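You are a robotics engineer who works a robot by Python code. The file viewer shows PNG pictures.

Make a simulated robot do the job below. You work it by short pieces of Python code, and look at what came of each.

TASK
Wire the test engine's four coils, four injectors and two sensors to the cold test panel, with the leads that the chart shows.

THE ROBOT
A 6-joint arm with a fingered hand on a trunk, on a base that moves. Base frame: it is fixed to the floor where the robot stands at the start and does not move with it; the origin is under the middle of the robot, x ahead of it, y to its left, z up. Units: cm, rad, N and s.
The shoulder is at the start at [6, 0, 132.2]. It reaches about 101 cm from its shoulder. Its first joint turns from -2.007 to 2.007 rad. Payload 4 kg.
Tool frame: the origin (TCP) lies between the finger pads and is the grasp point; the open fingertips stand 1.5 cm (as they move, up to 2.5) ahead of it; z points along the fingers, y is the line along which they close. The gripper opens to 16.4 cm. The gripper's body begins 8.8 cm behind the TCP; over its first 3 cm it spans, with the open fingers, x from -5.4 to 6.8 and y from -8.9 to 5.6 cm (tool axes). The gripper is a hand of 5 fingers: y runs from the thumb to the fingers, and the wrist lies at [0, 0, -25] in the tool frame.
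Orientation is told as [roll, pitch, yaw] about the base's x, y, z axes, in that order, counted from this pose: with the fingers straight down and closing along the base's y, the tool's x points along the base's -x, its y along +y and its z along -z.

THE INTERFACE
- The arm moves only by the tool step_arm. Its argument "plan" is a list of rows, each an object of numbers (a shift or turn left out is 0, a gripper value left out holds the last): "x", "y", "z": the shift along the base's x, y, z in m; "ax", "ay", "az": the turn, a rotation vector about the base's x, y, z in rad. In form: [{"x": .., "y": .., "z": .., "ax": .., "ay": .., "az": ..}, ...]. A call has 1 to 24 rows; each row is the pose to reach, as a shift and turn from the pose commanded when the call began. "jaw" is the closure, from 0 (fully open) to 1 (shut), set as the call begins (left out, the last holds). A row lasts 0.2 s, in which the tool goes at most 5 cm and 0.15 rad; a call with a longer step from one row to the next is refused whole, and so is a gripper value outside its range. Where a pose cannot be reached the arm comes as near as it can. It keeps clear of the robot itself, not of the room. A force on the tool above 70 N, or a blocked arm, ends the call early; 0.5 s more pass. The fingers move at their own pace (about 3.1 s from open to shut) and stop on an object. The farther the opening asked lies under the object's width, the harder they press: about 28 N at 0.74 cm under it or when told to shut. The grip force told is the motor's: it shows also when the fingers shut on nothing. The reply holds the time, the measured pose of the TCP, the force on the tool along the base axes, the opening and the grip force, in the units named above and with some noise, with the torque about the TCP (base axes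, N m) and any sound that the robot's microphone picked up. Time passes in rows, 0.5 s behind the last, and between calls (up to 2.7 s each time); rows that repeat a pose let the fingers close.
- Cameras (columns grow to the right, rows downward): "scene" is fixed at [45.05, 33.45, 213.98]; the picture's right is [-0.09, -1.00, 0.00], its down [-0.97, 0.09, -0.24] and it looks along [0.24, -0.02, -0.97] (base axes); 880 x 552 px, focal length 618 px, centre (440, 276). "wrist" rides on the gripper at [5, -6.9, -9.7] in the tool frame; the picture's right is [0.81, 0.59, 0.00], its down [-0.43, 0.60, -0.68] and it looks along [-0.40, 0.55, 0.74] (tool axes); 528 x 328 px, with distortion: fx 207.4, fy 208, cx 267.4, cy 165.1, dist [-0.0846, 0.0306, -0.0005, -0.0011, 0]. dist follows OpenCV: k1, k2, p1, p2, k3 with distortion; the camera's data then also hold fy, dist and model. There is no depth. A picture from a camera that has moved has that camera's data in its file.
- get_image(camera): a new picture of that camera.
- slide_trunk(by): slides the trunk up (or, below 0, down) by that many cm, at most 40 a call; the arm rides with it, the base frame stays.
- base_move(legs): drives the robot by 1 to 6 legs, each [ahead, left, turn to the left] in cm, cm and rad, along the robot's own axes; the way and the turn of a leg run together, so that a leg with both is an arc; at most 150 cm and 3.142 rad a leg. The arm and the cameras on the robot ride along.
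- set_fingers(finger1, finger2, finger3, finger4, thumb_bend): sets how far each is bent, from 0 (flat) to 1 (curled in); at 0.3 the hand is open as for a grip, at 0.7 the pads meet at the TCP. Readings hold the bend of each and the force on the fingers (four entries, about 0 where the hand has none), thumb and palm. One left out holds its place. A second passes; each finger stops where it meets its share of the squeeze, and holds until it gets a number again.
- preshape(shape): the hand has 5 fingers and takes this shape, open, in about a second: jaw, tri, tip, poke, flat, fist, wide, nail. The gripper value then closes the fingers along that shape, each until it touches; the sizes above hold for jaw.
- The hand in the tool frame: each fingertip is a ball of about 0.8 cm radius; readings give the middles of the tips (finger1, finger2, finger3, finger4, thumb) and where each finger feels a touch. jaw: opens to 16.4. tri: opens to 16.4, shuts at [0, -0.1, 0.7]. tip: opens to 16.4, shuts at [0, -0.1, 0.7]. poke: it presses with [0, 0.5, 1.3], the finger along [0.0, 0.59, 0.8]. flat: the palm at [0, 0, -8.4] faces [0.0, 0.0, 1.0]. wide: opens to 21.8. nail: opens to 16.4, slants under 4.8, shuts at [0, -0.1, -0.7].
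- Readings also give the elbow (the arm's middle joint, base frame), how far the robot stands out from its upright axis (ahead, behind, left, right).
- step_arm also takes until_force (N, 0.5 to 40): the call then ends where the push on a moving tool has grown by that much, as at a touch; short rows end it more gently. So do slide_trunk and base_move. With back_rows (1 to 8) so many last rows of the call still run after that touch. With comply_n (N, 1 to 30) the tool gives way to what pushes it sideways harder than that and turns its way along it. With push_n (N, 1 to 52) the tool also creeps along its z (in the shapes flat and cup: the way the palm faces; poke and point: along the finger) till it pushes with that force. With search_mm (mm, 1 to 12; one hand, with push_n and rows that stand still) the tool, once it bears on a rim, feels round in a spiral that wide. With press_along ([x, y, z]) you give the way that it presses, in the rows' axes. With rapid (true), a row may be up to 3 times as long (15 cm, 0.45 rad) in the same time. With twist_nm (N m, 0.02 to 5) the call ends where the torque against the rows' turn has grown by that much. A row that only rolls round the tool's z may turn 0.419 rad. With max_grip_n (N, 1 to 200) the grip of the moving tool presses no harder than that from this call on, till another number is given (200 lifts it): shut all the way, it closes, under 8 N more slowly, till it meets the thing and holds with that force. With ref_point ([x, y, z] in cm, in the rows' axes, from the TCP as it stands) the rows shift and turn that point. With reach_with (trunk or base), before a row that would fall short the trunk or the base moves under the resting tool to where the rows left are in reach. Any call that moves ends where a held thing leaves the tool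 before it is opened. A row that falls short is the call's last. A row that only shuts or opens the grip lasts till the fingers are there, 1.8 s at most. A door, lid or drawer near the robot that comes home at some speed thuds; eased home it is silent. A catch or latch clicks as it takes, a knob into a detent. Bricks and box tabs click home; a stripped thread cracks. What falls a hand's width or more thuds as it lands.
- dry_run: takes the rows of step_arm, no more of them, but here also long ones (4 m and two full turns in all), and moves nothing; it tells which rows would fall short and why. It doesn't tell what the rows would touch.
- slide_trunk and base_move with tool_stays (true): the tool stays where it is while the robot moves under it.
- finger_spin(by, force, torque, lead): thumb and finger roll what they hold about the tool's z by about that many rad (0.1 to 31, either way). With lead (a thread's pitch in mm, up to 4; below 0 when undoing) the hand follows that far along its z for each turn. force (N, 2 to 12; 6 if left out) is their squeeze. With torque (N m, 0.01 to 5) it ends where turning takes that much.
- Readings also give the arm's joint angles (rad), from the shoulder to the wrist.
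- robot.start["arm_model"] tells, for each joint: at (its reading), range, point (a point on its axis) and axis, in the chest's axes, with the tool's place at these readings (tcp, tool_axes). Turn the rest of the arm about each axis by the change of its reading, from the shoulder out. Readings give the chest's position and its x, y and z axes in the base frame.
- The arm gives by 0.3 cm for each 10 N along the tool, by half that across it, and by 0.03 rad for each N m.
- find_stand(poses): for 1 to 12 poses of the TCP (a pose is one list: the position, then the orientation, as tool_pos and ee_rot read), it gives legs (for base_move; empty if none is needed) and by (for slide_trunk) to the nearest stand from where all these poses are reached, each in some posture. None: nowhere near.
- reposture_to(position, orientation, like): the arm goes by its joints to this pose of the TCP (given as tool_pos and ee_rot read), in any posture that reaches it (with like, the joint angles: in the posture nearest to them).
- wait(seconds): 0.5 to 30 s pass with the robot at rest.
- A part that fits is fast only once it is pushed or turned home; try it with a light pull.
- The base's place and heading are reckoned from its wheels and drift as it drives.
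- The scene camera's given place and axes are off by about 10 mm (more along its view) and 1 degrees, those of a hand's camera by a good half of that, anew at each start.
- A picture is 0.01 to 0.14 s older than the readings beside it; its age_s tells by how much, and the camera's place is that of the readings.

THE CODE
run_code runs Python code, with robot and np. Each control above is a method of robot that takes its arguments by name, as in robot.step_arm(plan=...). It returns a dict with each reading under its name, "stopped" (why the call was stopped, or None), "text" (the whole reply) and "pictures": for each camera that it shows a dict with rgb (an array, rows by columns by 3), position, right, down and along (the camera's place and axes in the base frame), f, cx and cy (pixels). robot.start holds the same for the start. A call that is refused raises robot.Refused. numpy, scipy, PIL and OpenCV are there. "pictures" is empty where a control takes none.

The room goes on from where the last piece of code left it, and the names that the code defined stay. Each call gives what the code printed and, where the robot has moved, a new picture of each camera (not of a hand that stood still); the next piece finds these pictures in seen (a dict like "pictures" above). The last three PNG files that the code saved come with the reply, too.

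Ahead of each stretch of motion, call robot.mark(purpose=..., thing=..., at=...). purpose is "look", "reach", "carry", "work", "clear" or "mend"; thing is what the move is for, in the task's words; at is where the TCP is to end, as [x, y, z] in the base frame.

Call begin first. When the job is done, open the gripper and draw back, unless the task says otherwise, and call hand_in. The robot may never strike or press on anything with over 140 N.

Request:
begin()

```text
The code runs in /workdir/runs/start0.
clock: 0.0
tool_pos: [47.49, -20.75, 111.74]
ee_rot: [0.002, 0.001, -0.001]
wrist_force: [-0.2, 0.7, -0.5]
ft_torque: [0.01, 0.0, 0.0]
grip_width: 16.42
grip_force: 0.1
shape: jaw
bend: [0.3, 0.3, 0.3, 0.3, 0.3]
finger forces: [0.0, 0.1, 0.0, 0.0, 0.1, 0.1]
fingertips: [[8.49, -2.76, 0.72], [5.34, 7.29, 0.68], [-5.28, 7.31, 0.69], [-8.52, -2.79, 0.72], [0.03, -9.0, 0.7]]
joint angles: [0.464, 0.36, 0.0, 2.035, 0.0, 0.747, -2.035]
elbow: [20.34, -7.13, 164.03]
trunk travel left (down, up): [-85.0, 14.0]
robot x, y, heading: [0.04, 0.12, -0.004]
stands out: [57.2, 30.8, 30.8, 30.8]
chest position: [0.08, -0.06, 132.16]
chest axes: [[1.0, 0.0, -0.0011], [0.0, 1.0, -0.0001], [0.0011, 0.0001, 1.0]]
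at 0 s; pictures: scene, wrist
```

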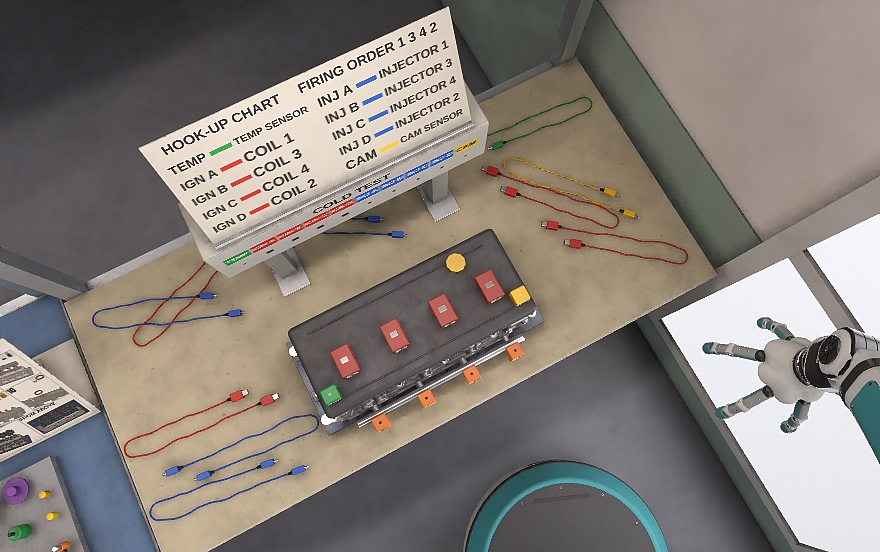

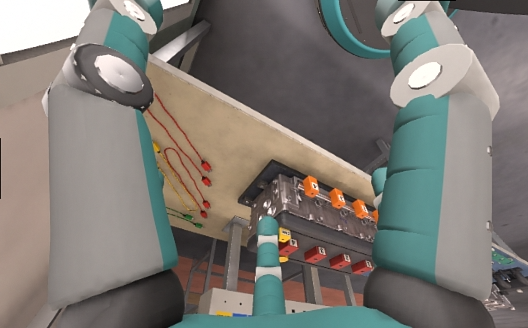

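```python
import numpy as np, cv2, json
from PIL import Image
s=robot.start
print({k:v for k,v in s.items() if k not in('pictures',)})
for c,p in s['pictures'].items():
    print(c,{k:v for k,v in p.items() if k!='rgb'})
def up(rgb,box,sc,name):
    x0,y0,x1,y1=box
    im=cv2.resize(np.ascontiguousarray(rgb[y0:y1,x0:x1]),None,fx=sc,fy=sc,interpolation=cv2.INTER_CUBIC)
    Image.fromarray(im).save(name)
rgb=s['pictures']['scene']['rgb']
up(rgb,(130,0,510,310),4,'a.png')
up(rgb,(270,210,560,450),5,'b.png')
up(rgb,(450,60,730,290),5,'c.png')
```

```text
{'stopped': None, 'text': 'clock: 0.0\ntool_pos: [47.49, -20.75, 111.74]\nee_rot: [0.002, 0.001, -0.001]\nwrist_force: [-0.2, 0.7, -0.5]\nft_torque: [0.01, 0.0, 0.0]\ngrip_width: 16.42\ngrip_force: 0.1\nshape: jaw\nbend: [0.3, 0.3, 0.3, 0.3, 0.3]\nfinger forces: [0.0, 0.1, 0.0, 0.0, 0.1, 0.1]\nfingertips: [[8.49, -2.76, 0.72], [5.34, 7.29, 0.68], [-5.28, 7.31, 0.69], [-8.52, -2.79, 0.72], [0.03, -9.0, 0.7]]\njoint angles: [0.464, 0.36, 0.0, 2.035, 0.0, 0.747, -2.035]\nelbow: [20.34, -7.13, 164.03]\ntrunk travel left (down, up): [-85.0, 14.0]\nrobot x, y, heading: [0.04, 0.12, -0.004]\nstands out: [57.2, 30.8, 30.8, 30.8]\nchest position: [0.08, -0.06, 132.16]\nchest axes: [[1.0, 0.0, -0.0011], [0.0, 1.0, -0.0001], [0.0011, 0.0001, 1.0]]', 'clock': 0.0, 'tool_pos': [47.49, -20.75, 111.74], 'ee_rot': [0.002, 0.001, -0.001], 'wrist_force': [-0.2, 0.7, -0.5], 'ft_torque': [0.01, 0.0, 0.0], 'grip_width': 16.42, 'grip_force': 0.1, 'shape': 'jaw', 'bend': [0.3, 0.3, 0.3, 0.3, 0.3], 'finger forces': [0.0, 0.1, 0.0, 0.0, 0.1, 0.1], 'fingertips': [[8.49, -2.76, 0.72], [5.34, 7.29, 0.68], [-5.28, 7.31, 0.69], [-8.52, -2.79, 0.72], [0.03, -9.0, 0.7]], 'joint angles': [0.464, 0.36, 0.0, 2.035, 0.0, 0.747, -2.035], 'elbow': [20.34, -7.13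, 164.03], 'trunk travel left (down, up)': [-85.0, 14.0], 'robot x, y, heading': [0.04, 0.12, -0.004], 'stands out': [57.2, 30.8, 30.8, 30.8], 'chest position': [0.08, -0.06, 132.16], 'chest axes': [[1.0, 0.0, -0.0011], [0.0, 1.0, -0.0001], [0.0011, 0.0001, 1.0]], 'arm_model': {'at': [0.46461, 0.35954, 0.0, 2.03558, -0.00017, 0.7463, -2.0354], 'range': [[-1.95477, 1.95477], [-0.31416, 2.70526], [0.0, 0.0], [0.03491, 2.56563], [-2.86234, 2.86234], [-1.41372, 1.41372], [-3.00197, 3.00197]], 'point': [[5.86, -0.01, -9.96], [5.85, -0.01, 0.04], [9.17, -1.68, 9.95], [20.17, -7.22, 31.7], [30.59, -12.43, 24.86], [47.29, -20.79, 4.7], [47.3, -20.79, -2.3]], 'axis': [[0.0011, 0.0001, -1.0], [0.4481, 0.894, 0.0006], [0.0, 0.0, 0.0], [0.4481, 0.894, 0.0006], [0.6079, -0.3042, -0.7335], [0.448, 0.894, 0.0005], [0.0012, 0.0, -1.0]], 'slides': [False, False, False, False, False, False, False], 'tcp': [47.32, -20.8, -20.3], 'tool_axes': [[-1.0, 0.0, -0.0012], [0.0, 1.0, 0.0], [0.0012, 0.0, -1.0]]}}
scene {'position': array([ 45.05,  33.45, 213.98]), 'right': array([-0.0914, -0.9958,  0.    ]), 'down': array([-0.9671,  0.0887, -0.2383]), 'along': array([ 0.2373, -0.0218, -0.9712]), 'f': 618.4, 'cx': 440.0, 'cy': 276.0, 'age_s': 0.028}
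wrist {'position': array([ 42.57, -27.81, 121.46]), 'right': array([-0.809 ,  0.5879,  0.0016]), 'down': array([0.4334, 0.5946, 0.6772]), 'along': array([ 0.3972,  0.5485, -0.7358]), 'f': 207.4, 'cx': 267.4, 'cy': 165.1, 'fy': 208.0, 'dist': array([-0.0846,  0.0306, -0.0005, -0.0011,  0.    ]), 'model': 'radial', 'age_s': 0.048}
at 0 s; pictures: a.png, b.png, c.png
```

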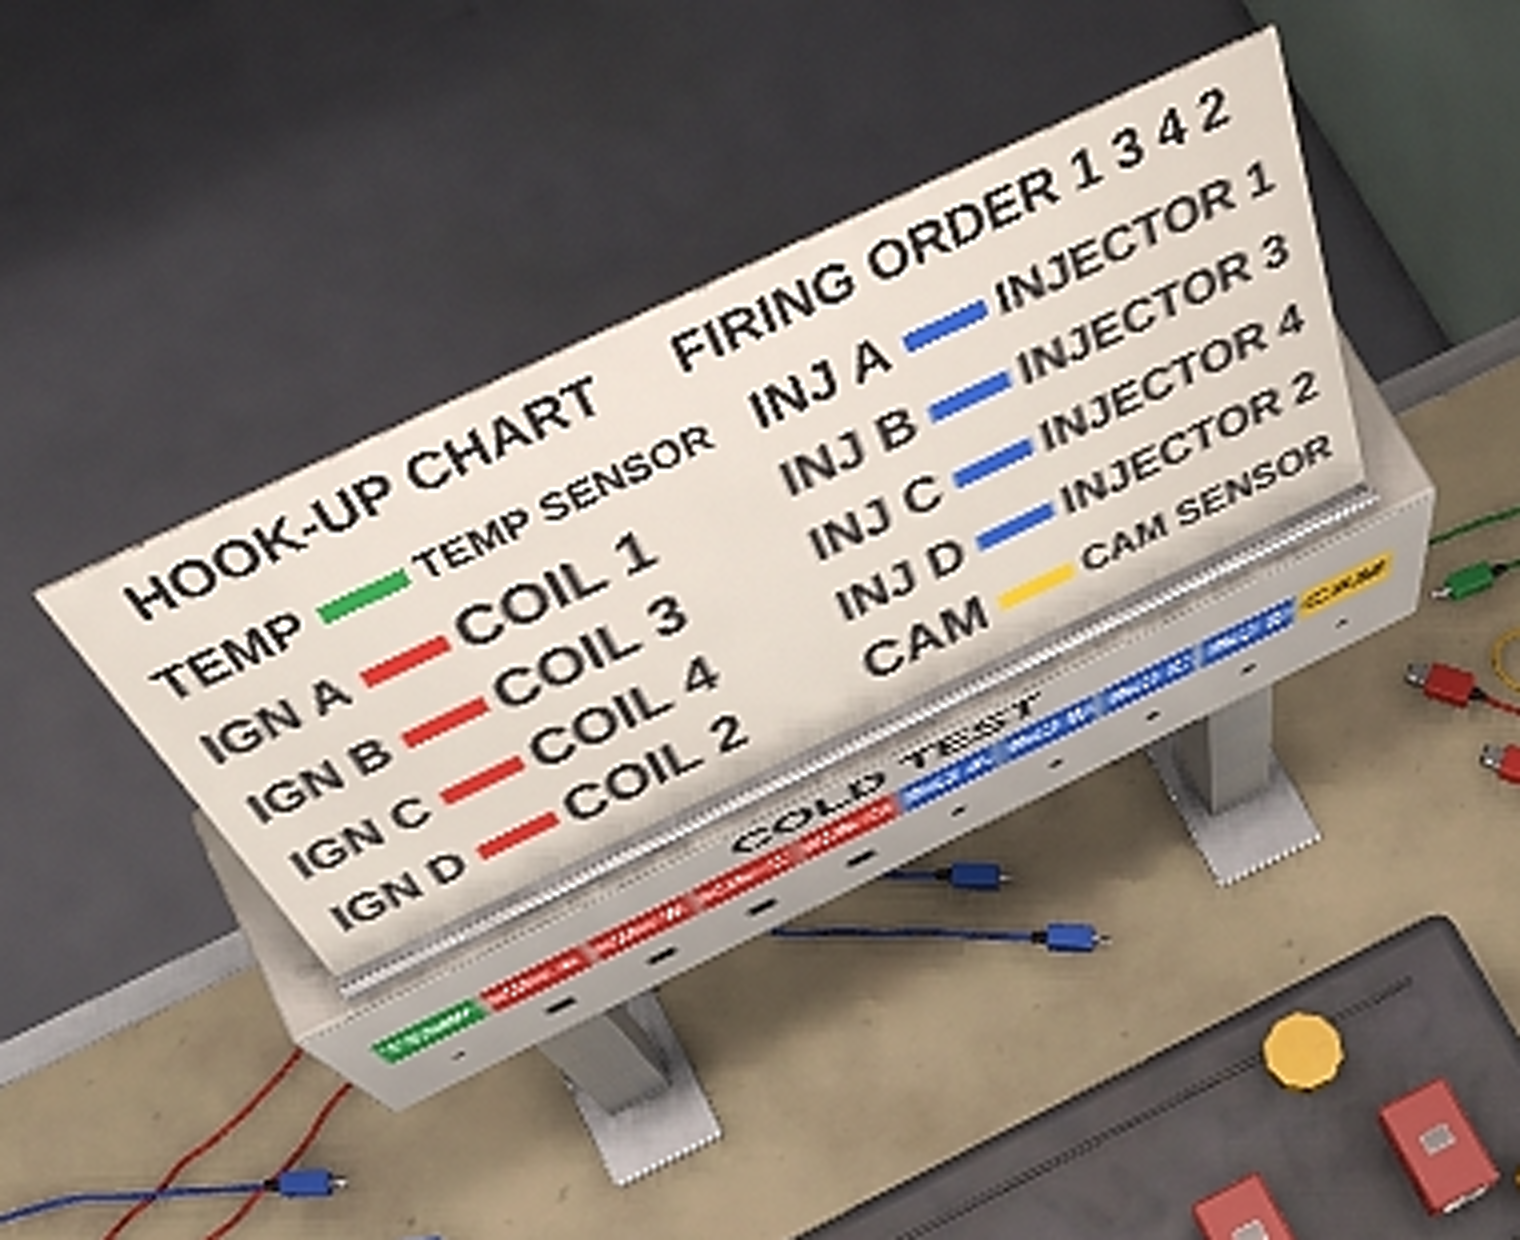

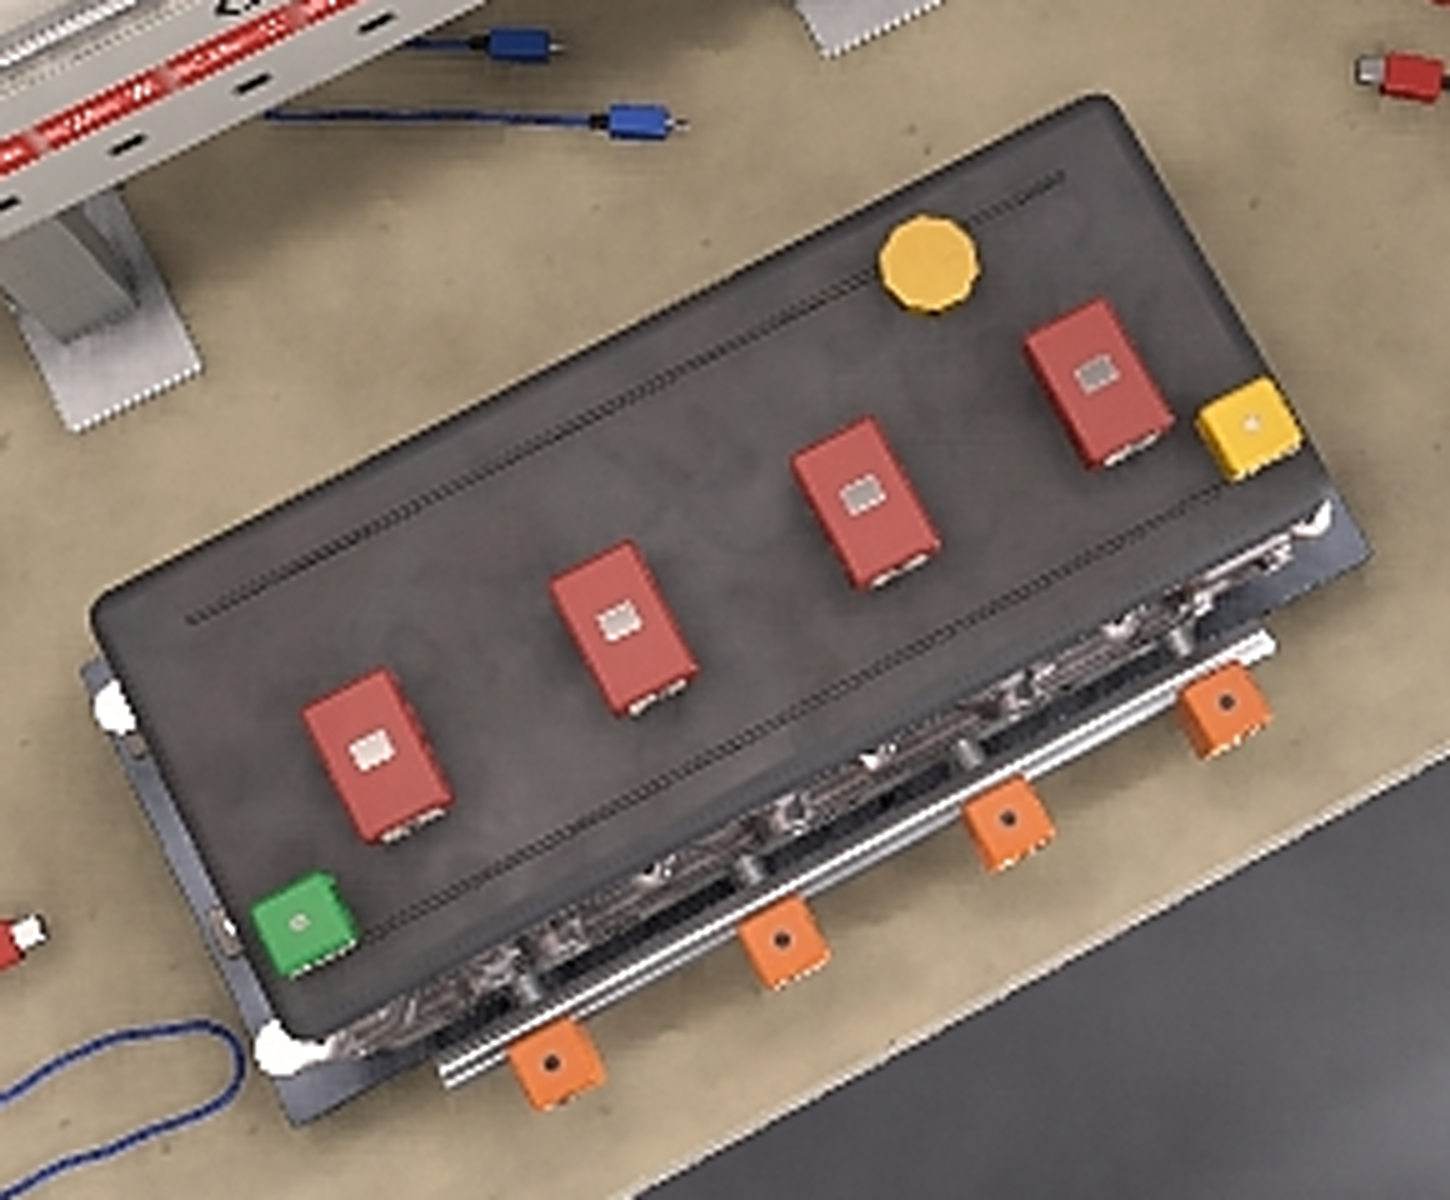

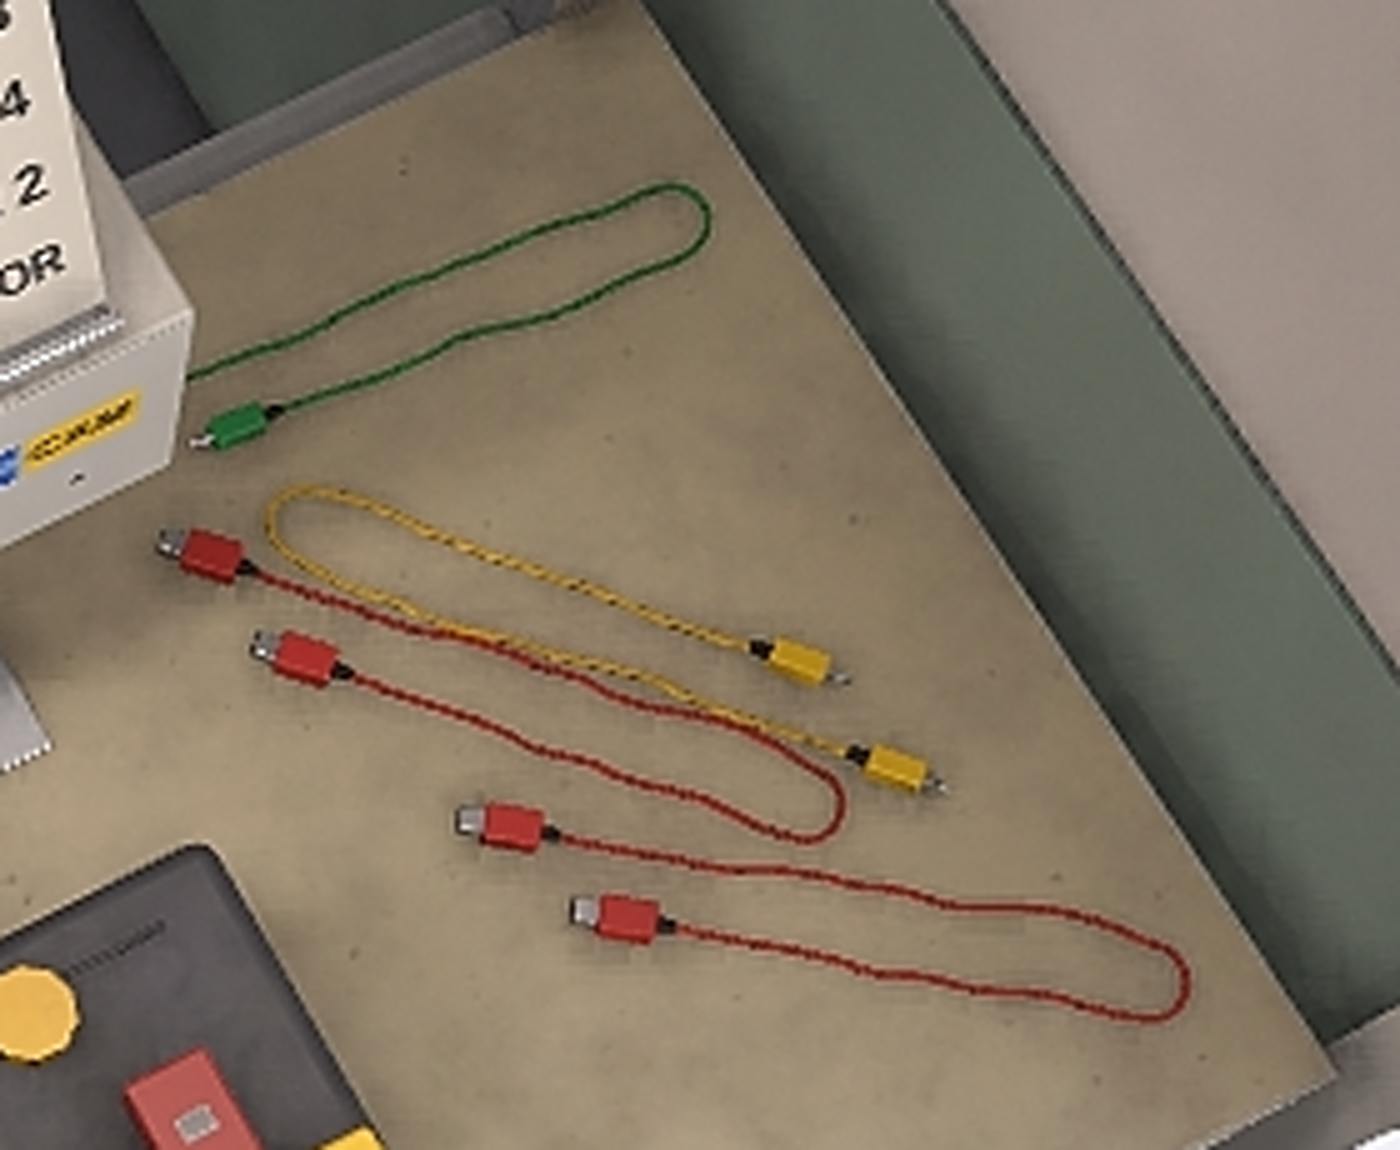

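```python
up(rgb,(50,240,350,552),4,'a.png')
w=s['pictures']['wrist']['rgb']
up(w,(130,130,400,328),6,'b.png')
import time
print([m for m in dir(robot) if not m.startswith('_')])
```

```text
['Refused', 'start']
at 0 s; pictures: a.png, b.png
```

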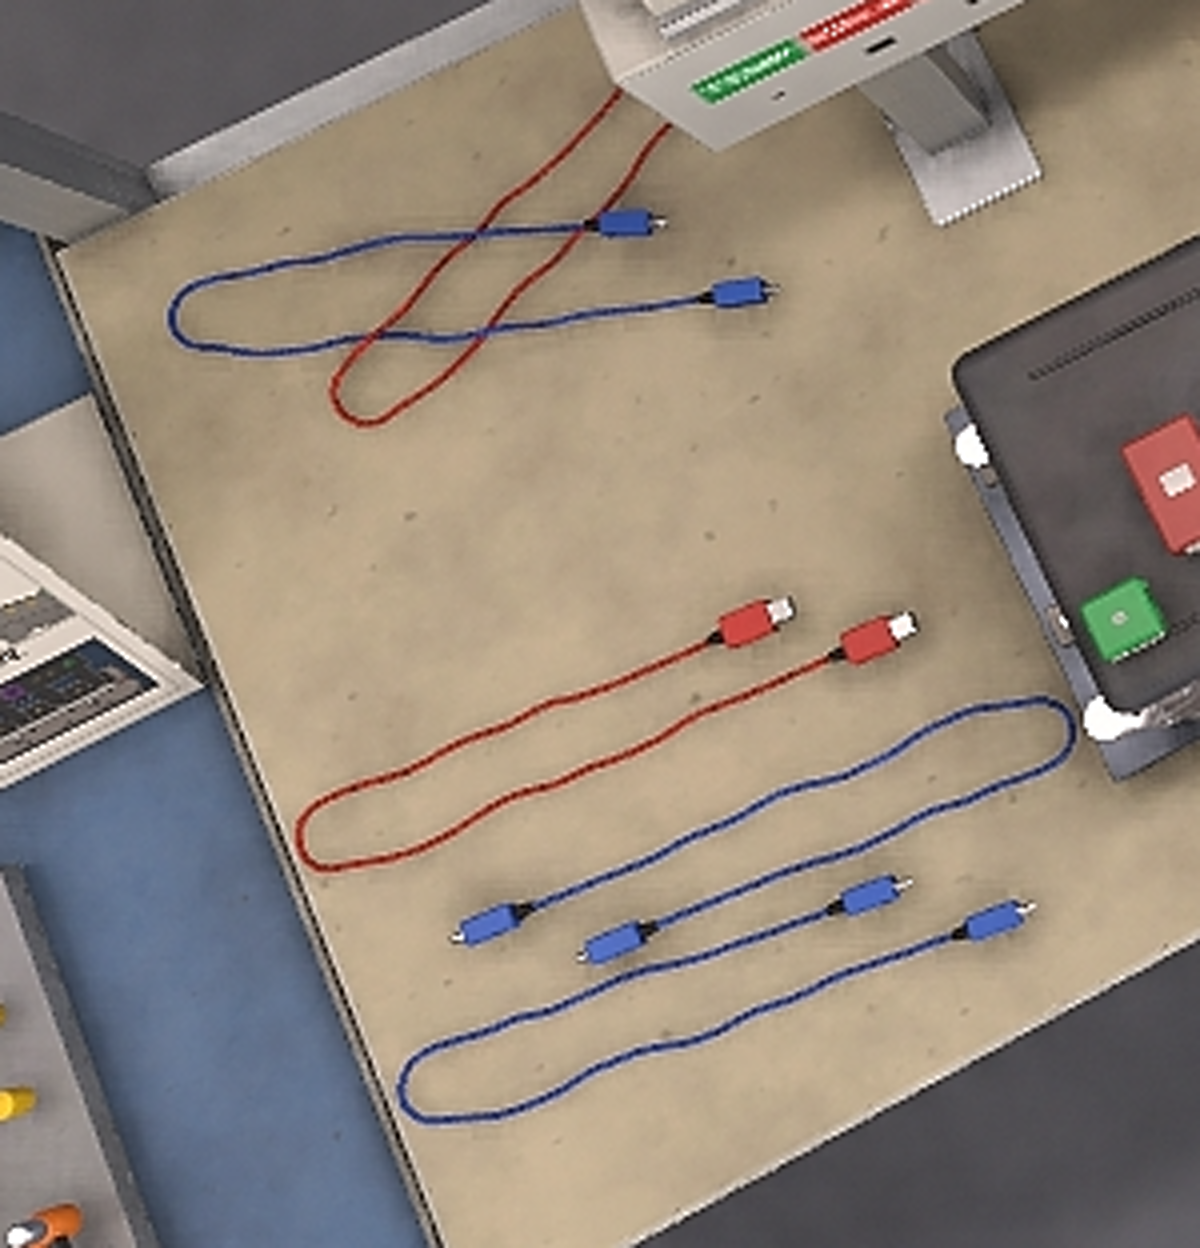

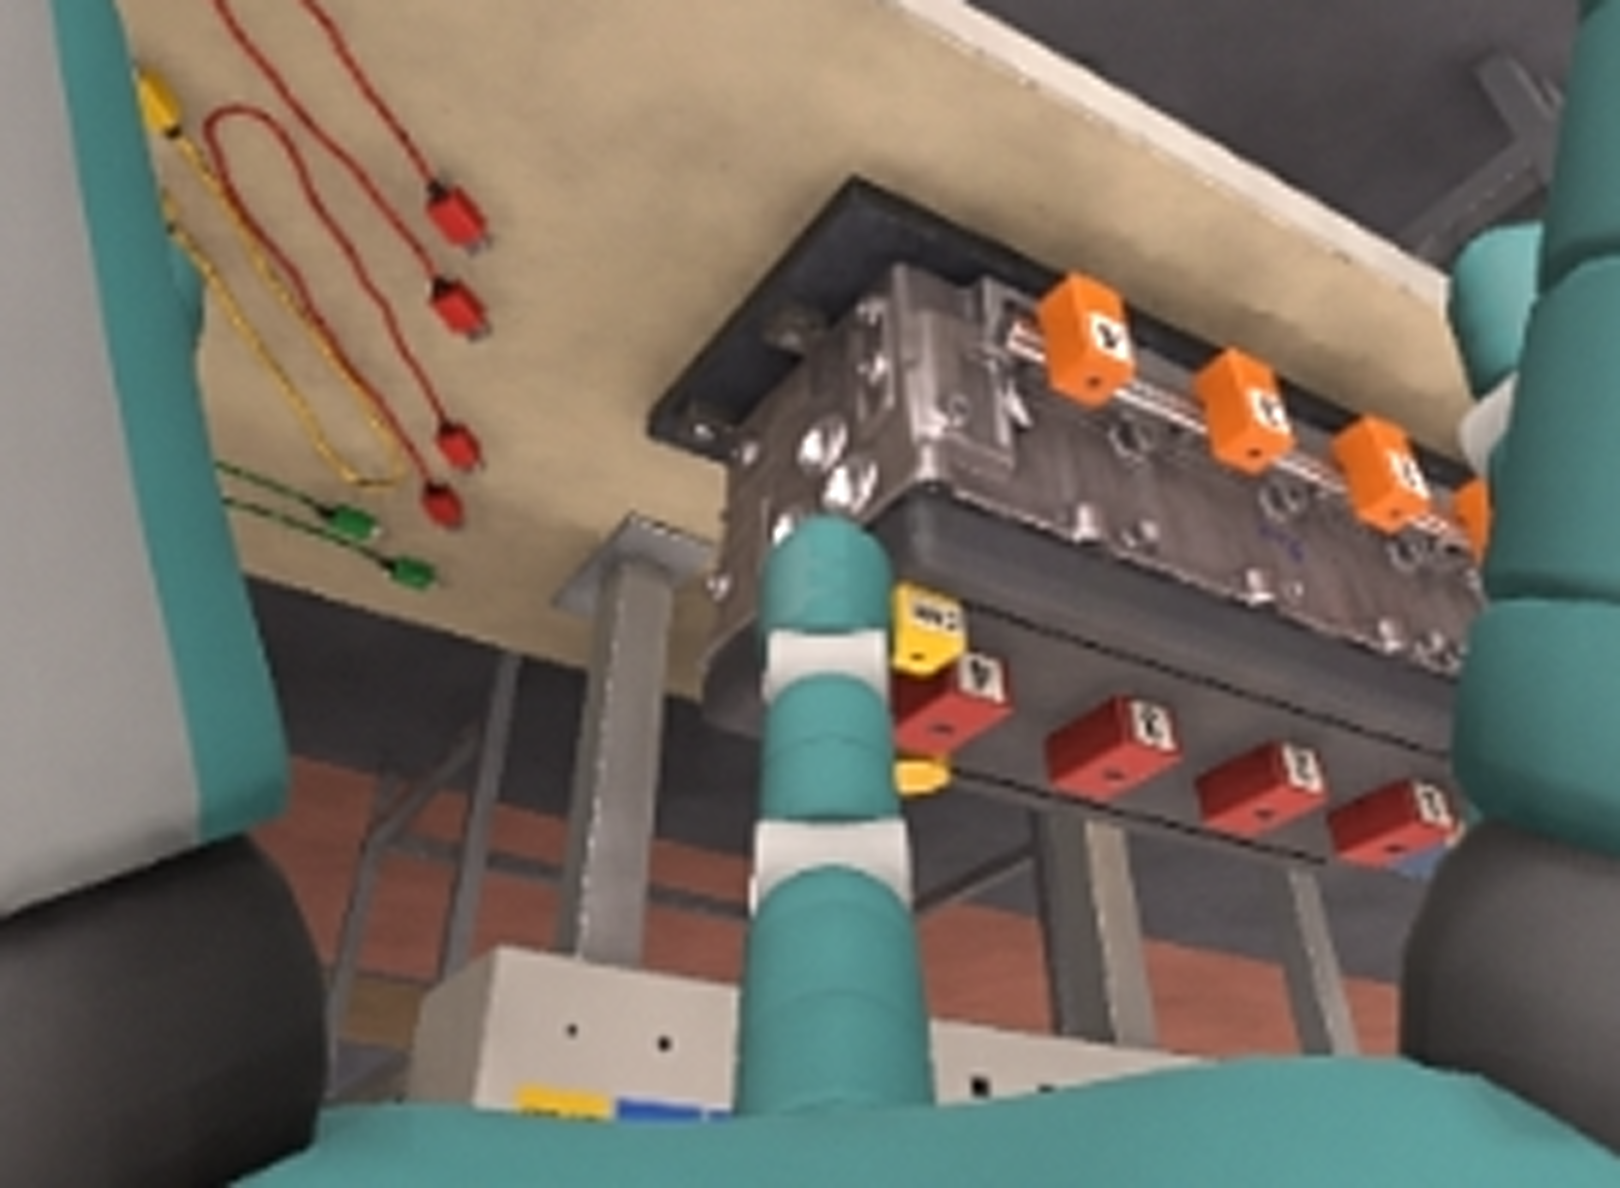

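```python
from scipy.spatial.transform import Rotation as Rot
from scipy.optimize import least_squares
np.set_printoptions(precision=2,suppress=True,linewidth=150)
def camR(c): return np.array([c['right'],c['down'],c['along']]).T
def ray(c,u,v):
    if 'dist' in c:
        K=np.array([[c['f'],0,c['cx']],[0,c['fy'],c['cy']],[0,0,1.]])
        p=cv2.undistortPointsIter(np.array([[[u,v]]],float),K,np.array(c['dist']),None,None,(cv2.TERM_CRITERIA_COUNT|cv2.TERM_CRITERIA_EPS,50,1e-9))[0,0]
    else: p=[(u-c['cx'])/c['f'],(v-c['cy'])/c['f']]
    d=camR(c)@np.array([p[0],p[1],1]); return np.array(c['position'],float),d/np.linalg.norm(d)
def proj(c,P):
    P=np.asarray(P,float); q=(P-c['position'])@camR(c)
    x=q[...,0]/q[...,2];y=q[...,1]/q[...,2]
    if 'dist' in c:
        k1,k2,p1,p2,k3=c['dist'];r2=x*x+y*y;g=1+k1*r2+k2*r2*r2
        x,y=x*g+2*p1*x*y+p2*(r2+2*x*x),y*g+p1*(r2+2*y*y)+2*p2*x*y
        return np.stack([c['f']*x+c['cx'],c['fy']*y+c['cy']],-1)
    return np.stack([c['f']*x+c['cx'],c['f']*y+c['cy']],-1)
def tri(rays):
    A=np.zeros((3,3));b=np.zeros(3)
    for o,d in rays:
        M=np.eye(3)-np.outer(d,d);A+=M;b+=M@o
    P=np.linalg.solve(A,b)
    return P,[float(np.linalg.norm(np.cross(P-o,d))) for o,d in rays]
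def onz(c,u,v,z):
    o,d=ray(c,u,v);return o+d*(z-o[2])/d[2]
SC=s['pictures']['scene'];W0=s['pictures']['wrist']
def f(box,sc,x,y): return (box[0]+(x+.5)/sc-.5,box[1]+(y+.5)/sc-.5)
A_=(130,0);B_=(270,210);C_=(450,60);Wb=(130,130)
pairs={'inj4':(f(B_,5,1227,703),f(Wb,6,1095,382)),'inj3':(f(B_,5,1008,819),f(Wb,6,1255,453)),'inj2':(f(B_,5,783,940),f(Wb,6,1396,516)),
'cam':(f(B_,5,1252,424),f(Wb,6,917,656)),'c4':(f(B_,5,1096,373),f(Wb,6,940,728)),'c3':(f(B_,5,862,495),f(Wb,6,1113,775)),'c2':(f(B_,5,619,620),f(Wb,6,1264,814)),'c1':(f(B_,5,371,748),f(Wb,6,1394,848)),
'pCAM':(f(A_,4,1343,623),f(Wb,6,572,1030)),'pINJD':(f(A_,4,1249,669),f(Wb,6,664,1043)),'pIGND':(f(A_,4,860,859),f(Wb,6,980,1086)),
'r1':(f(C_,5,628,918),f(Wb,6,458,217)),'r2':(f(C_,5,513,827),f(Wb,6,458,307)),'r3':(f(C_,5,307,658),f(Wb,6,457,444)),'r4':(f(C_,5,211,555),f(Wb,6,441,504)),'g1':(f(C_,5,238,425),f(Wb,6,352,522)),
'platecorner':(f(B_,5,1373,553),f(Wb,6,853,178)),'foot':(f(A_,4,1322,838),f(Wb,6,634,514))}
for k,(a,b) in pairs.items():
    P,e=tri([ray(SC,*a),ray(W0,*b)]);print(k,P,np.round(e,2))
```

```text
inj4 [59.17 16.34 83.93] [0.21 0.21]
inj3 [55.16 26.02 84.12] [0.24 0.24]
inj2 [51.07 35.75 84.38] [0.25 0.25]
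cam [69.02 15.43 95.01] [0.05 0.05]
c4 [71.56 21.34 95.39] [0.07 0.07]
c3 [67.45 31.   95.51] [0. 0.]
c2 [63.37 40.8  95.53] [0.06 0.06]
c1 [59.33 50.58 95.54] [0.06 0.06]
pCAM [ 95.59  23.66 104.18] [0.47 0.47]
pINJD [ 93.59  28.43 104.15] [0.4 0.4]
pIGND [ 85.67  47.59 104.07] [0.29 0.29]
r1 [84.89 -2.75 72.59] [0.26 0.26]
r2 [89.96  2.07 72.73] [0.36 0.36]
r3 [99.49 10.85 72.87] [0.47 0.47]
r4 [105.34  14.83  72.91] [0.57 0.57]
g1 [112.1   12.69  72.95] [0.6 0.6]
platecorner [66.65  7.34 72.63] [0.27 0.27]
foot [96.05 23.73 72.5 ] [0.31 0.31]
at 0 s; pictures: none, as the robot has not moved
```

```python
def getimg(cam,n=1):
    acc=None
    for i in range(n):
        r=robot.get_image(camera=cam); p=r['pictures'][cam]
        acc=p['rgb'].astype(float) if acc is None else acc+p['rgb']
    p=dict(p);p['rgb']=np.clip(acc/n+.5,0,255).astype(np.uint8);return p
S0=getimg('scene',6); W0a=getimg('wrist',6)
TH=np.arctan2(12.23,29.24)
RB=Rot.from_euler('z',TH).as_matrix()
def b2w(p): return np.asarray(p,float)@RB.T
def w2b(p): return np.asarray(p,float)@RB
def rectify(c,z,Ur,Vr,sc,name=None,grid=10):
    Us=np.arange(Ur[1],Ur[0],-1/sc);Vs=np.arange(Vr[1],Vr[0],-1/sc)
    VV,UU=np.meshgrid(Vs,Us);P=b2w(np.stack([UU,VV,np.full_like(UU,z)],-1))
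    uv=proj(c,P).astype(np.float32)
    im=cv2.remap(c['rgb'],uv[...,0],uv[...,1],cv2.INTER_CUBIC)
    if grid:
        for U in np.arange(np.ceil(Ur[0]/grid)*grid,Ur[1],grid):
            y=int((Ur[1]-U)*sc);cv2.line(im,(0,y),(15,y),(255,255,255),1);cv2.putText(im,'%g'%U,(16,y+4),0,.45,(255,255,255),1)
            for V in np.arange(np.ceil(Vr[0]/grid)*grid,Vr[1],grid):
                cv2.circle(im,(int((Vr[1]-V)*sc),y),1,(255,255,255),-1)
        for V in np.arange(np.ceil(Vr[0]/grid)*grid,Vr[1],grid):
            x=int((Vr[1]-V)*sc);cv2.line(im,(x,0),(x,15),(255,255,255),1);cv2.putText(im,'%g'%V,(x-10,28),0,.45,(255,255,255),1)
    if name: Image.fromarray(im).save(name)
    return im
rectify(S0,72.4,(35,135),(-80,95),9,'a.png')
up(S0['rgb'],(680,280,880,470),6,'b.png')
Image.fromarray(cv2.resize(W0a['rgb'],None,fx=3,fy=3,interpolation=cv2.INTER_CUBIC)).save('c.png')
for k,(a,b) in pairs.items():
    P,e=tri([ray(SC,*a),ray(W0,*b)]);print(k,w2b(P))
```

```text
inj4 [60.9  -7.76 83.93]
inj3 [60.92  2.72 84.12]
inj2 [60.91 13.28 84.38]
cam [ 69.63 -12.39  95.01]
c4 [74.26 -7.92 95.39]
c3 [74.19  2.57 95.51]
c2 [74.2  13.19 95.53]
c1 [74.25 23.77 95.54]
pCAM [ 97.31 -15.06 104.18]
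pINJD [ 97.32  -9.88 104.15]
pIGND [ 97.4   10.85 104.07]
r1 [ 77.26 -35.29  72.59]
r2 [ 83.79 -32.8   72.73]
r3 [ 95.97 -28.38  72.87]
r4 [102.9  -26.96  72.91]
g1 [108.31 -31.55  72.95]
platecorner [ 64.32 -18.95  72.63]
foot [ 97.77 -15.17  72.5 ]
at 0 s; pictures: a.png, b.png, c.png
```

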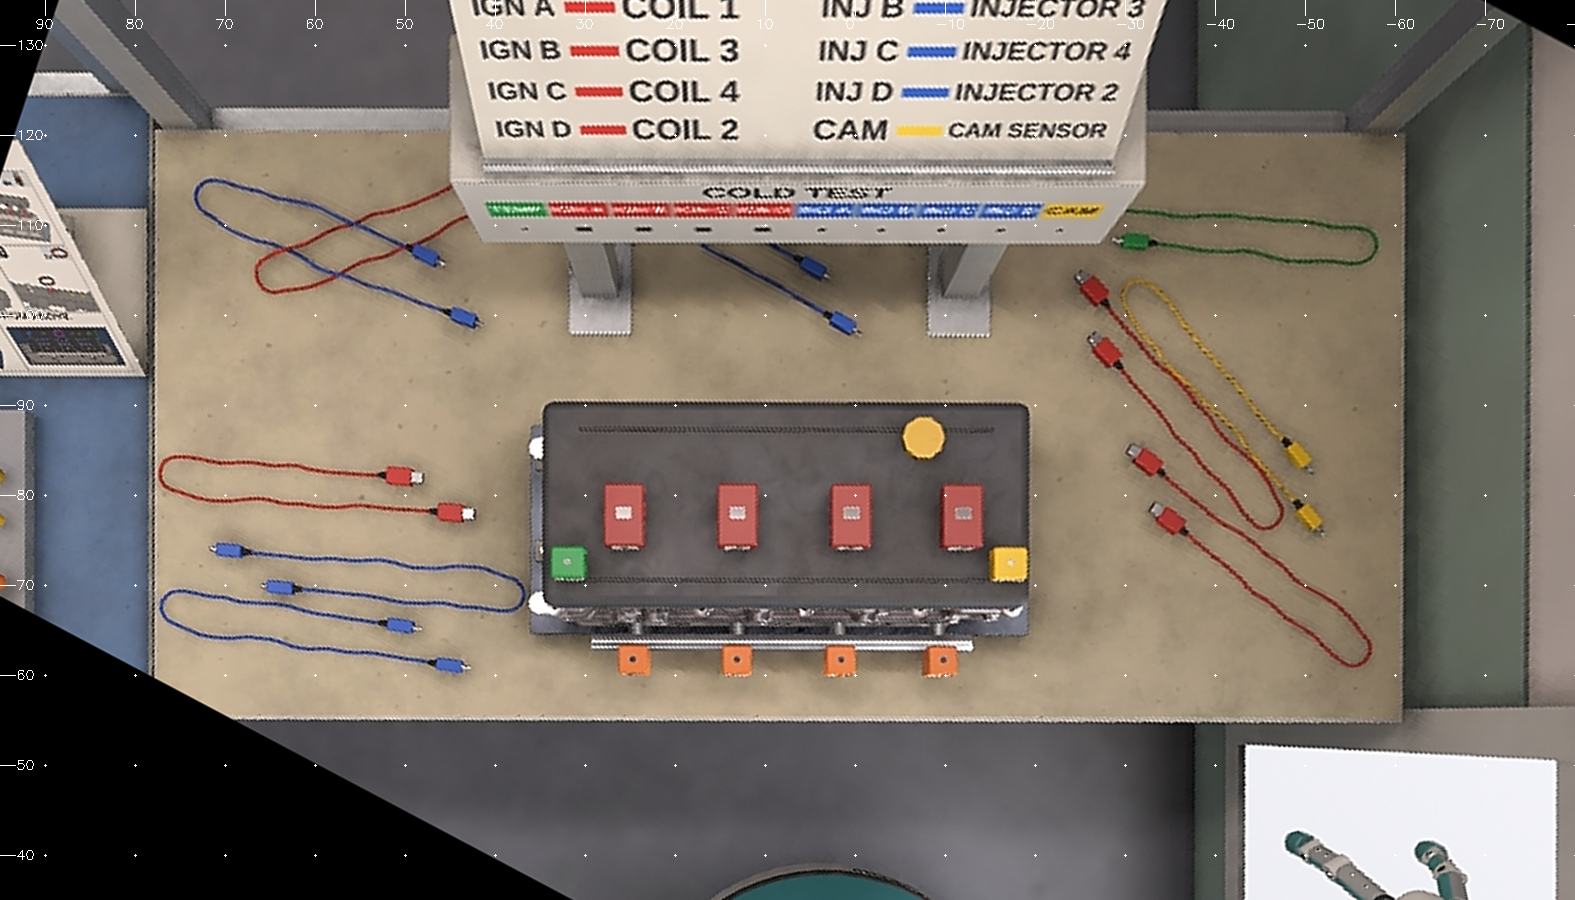

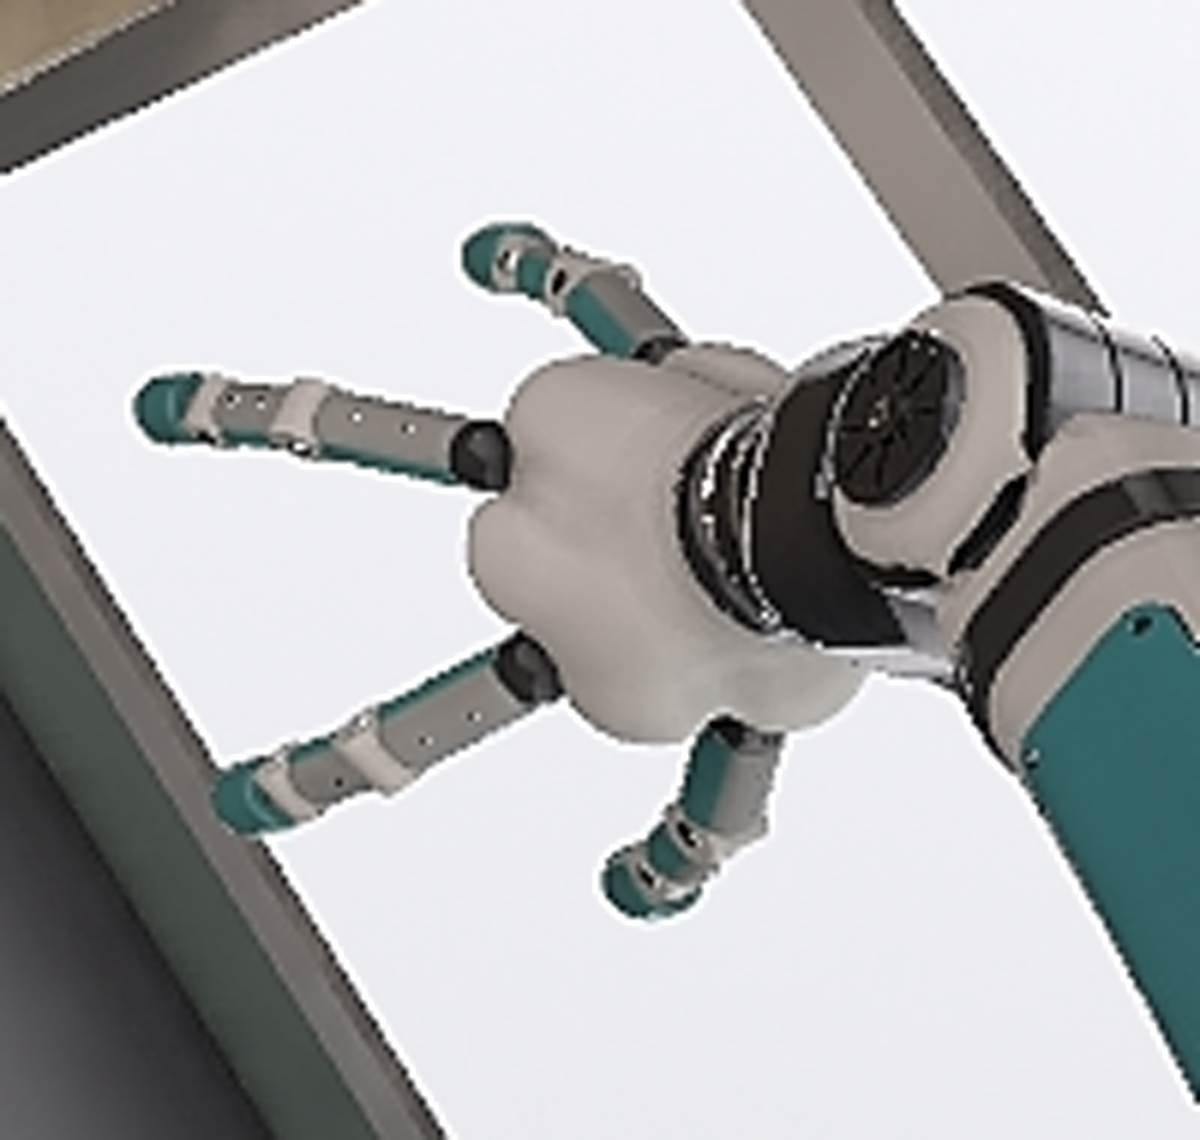

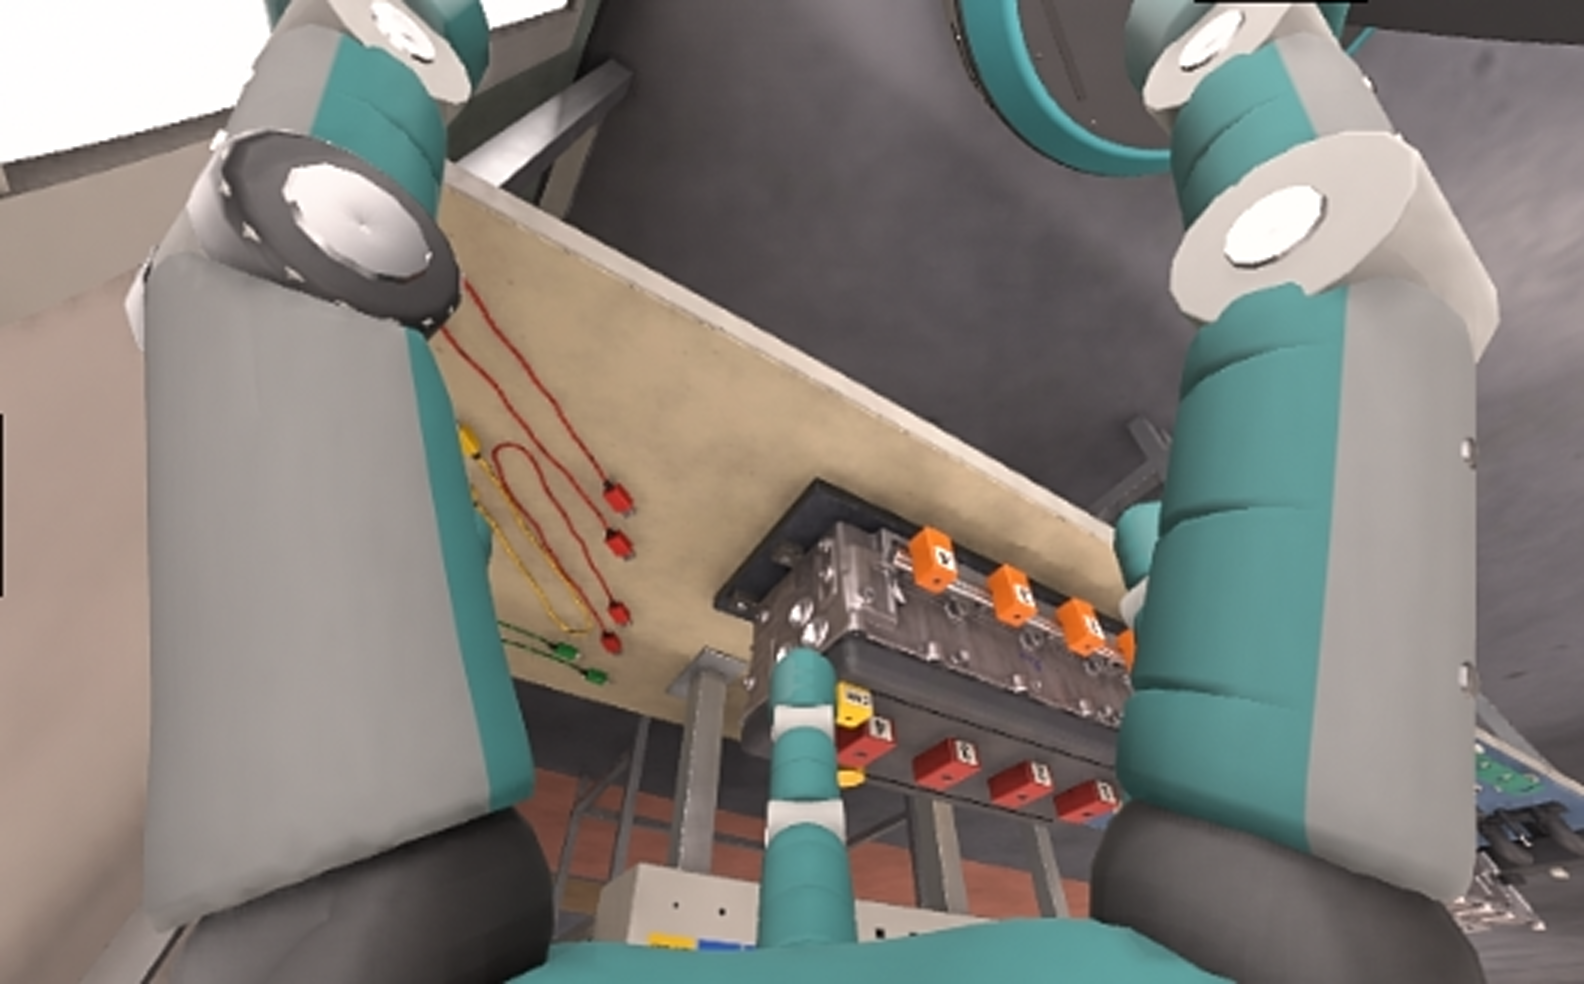

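```python
robot.mark(purpose="reach",thing="red lead's plug",at=list(b2w([77.3,-35.3,73])))
r=robot.preshape(shape='tip'); print(r['text'])
S1=getimg('scene',2);W1=getimg('wrist',2)
up(S1['rgb'],(680,280,880,470),6,'b.png')
Image.fromarray(cv2.resize(W1['rgb'],None,fx=3,fy=3,interpolation=cv2.INTER_CUBIC)).save('c.png')
```

```text
clock: 0.9
tool_pos: [47.52, -20.73, 111.76]
ee_rot: [0.002, 0.001, -0.001]
wrist_force: [0.0, 0.8, 0.1]
ft_torque: [-0.01, 0.01, 0.01]
grip_width: 16.42
grip_force: 0.0
shape: tip
bend: [0.01, 0.3, 0.3, 0.09, 0.3]
finger forces: [0.1, 0.0, 0.1, 0.1, 0.1, 0.0]
fingertips: [[11.07, -3.62, -1.0], [5.34, 7.29, 0.68], [-5.28, 7.31, 0.69], [-10.78, -3.48, -0.58], [0.03, -9.0, 0.7]]
joint angles: [0.464, 0.36, 0.0, 2.035, -0.002, 0.749, -2.033]
elbow: [20.34, -7.13, 164.03]
trunk travel left (down, up): [-85.0, 14.0]
robot x, y, heading: [0.04, 0.12, -0.004]
stands out: [59.8, 30.8, 30.8, 30.8]
chest position: [0.08, -0.06, 132.16]
chest axes: [[1.0, 0.0, -0.0012], [0.0, 1.0, -0.0001], [0.0012, 0.0001, 1.0]]
at 1 s; pictures: scene, wrist, b.png, c.png
```

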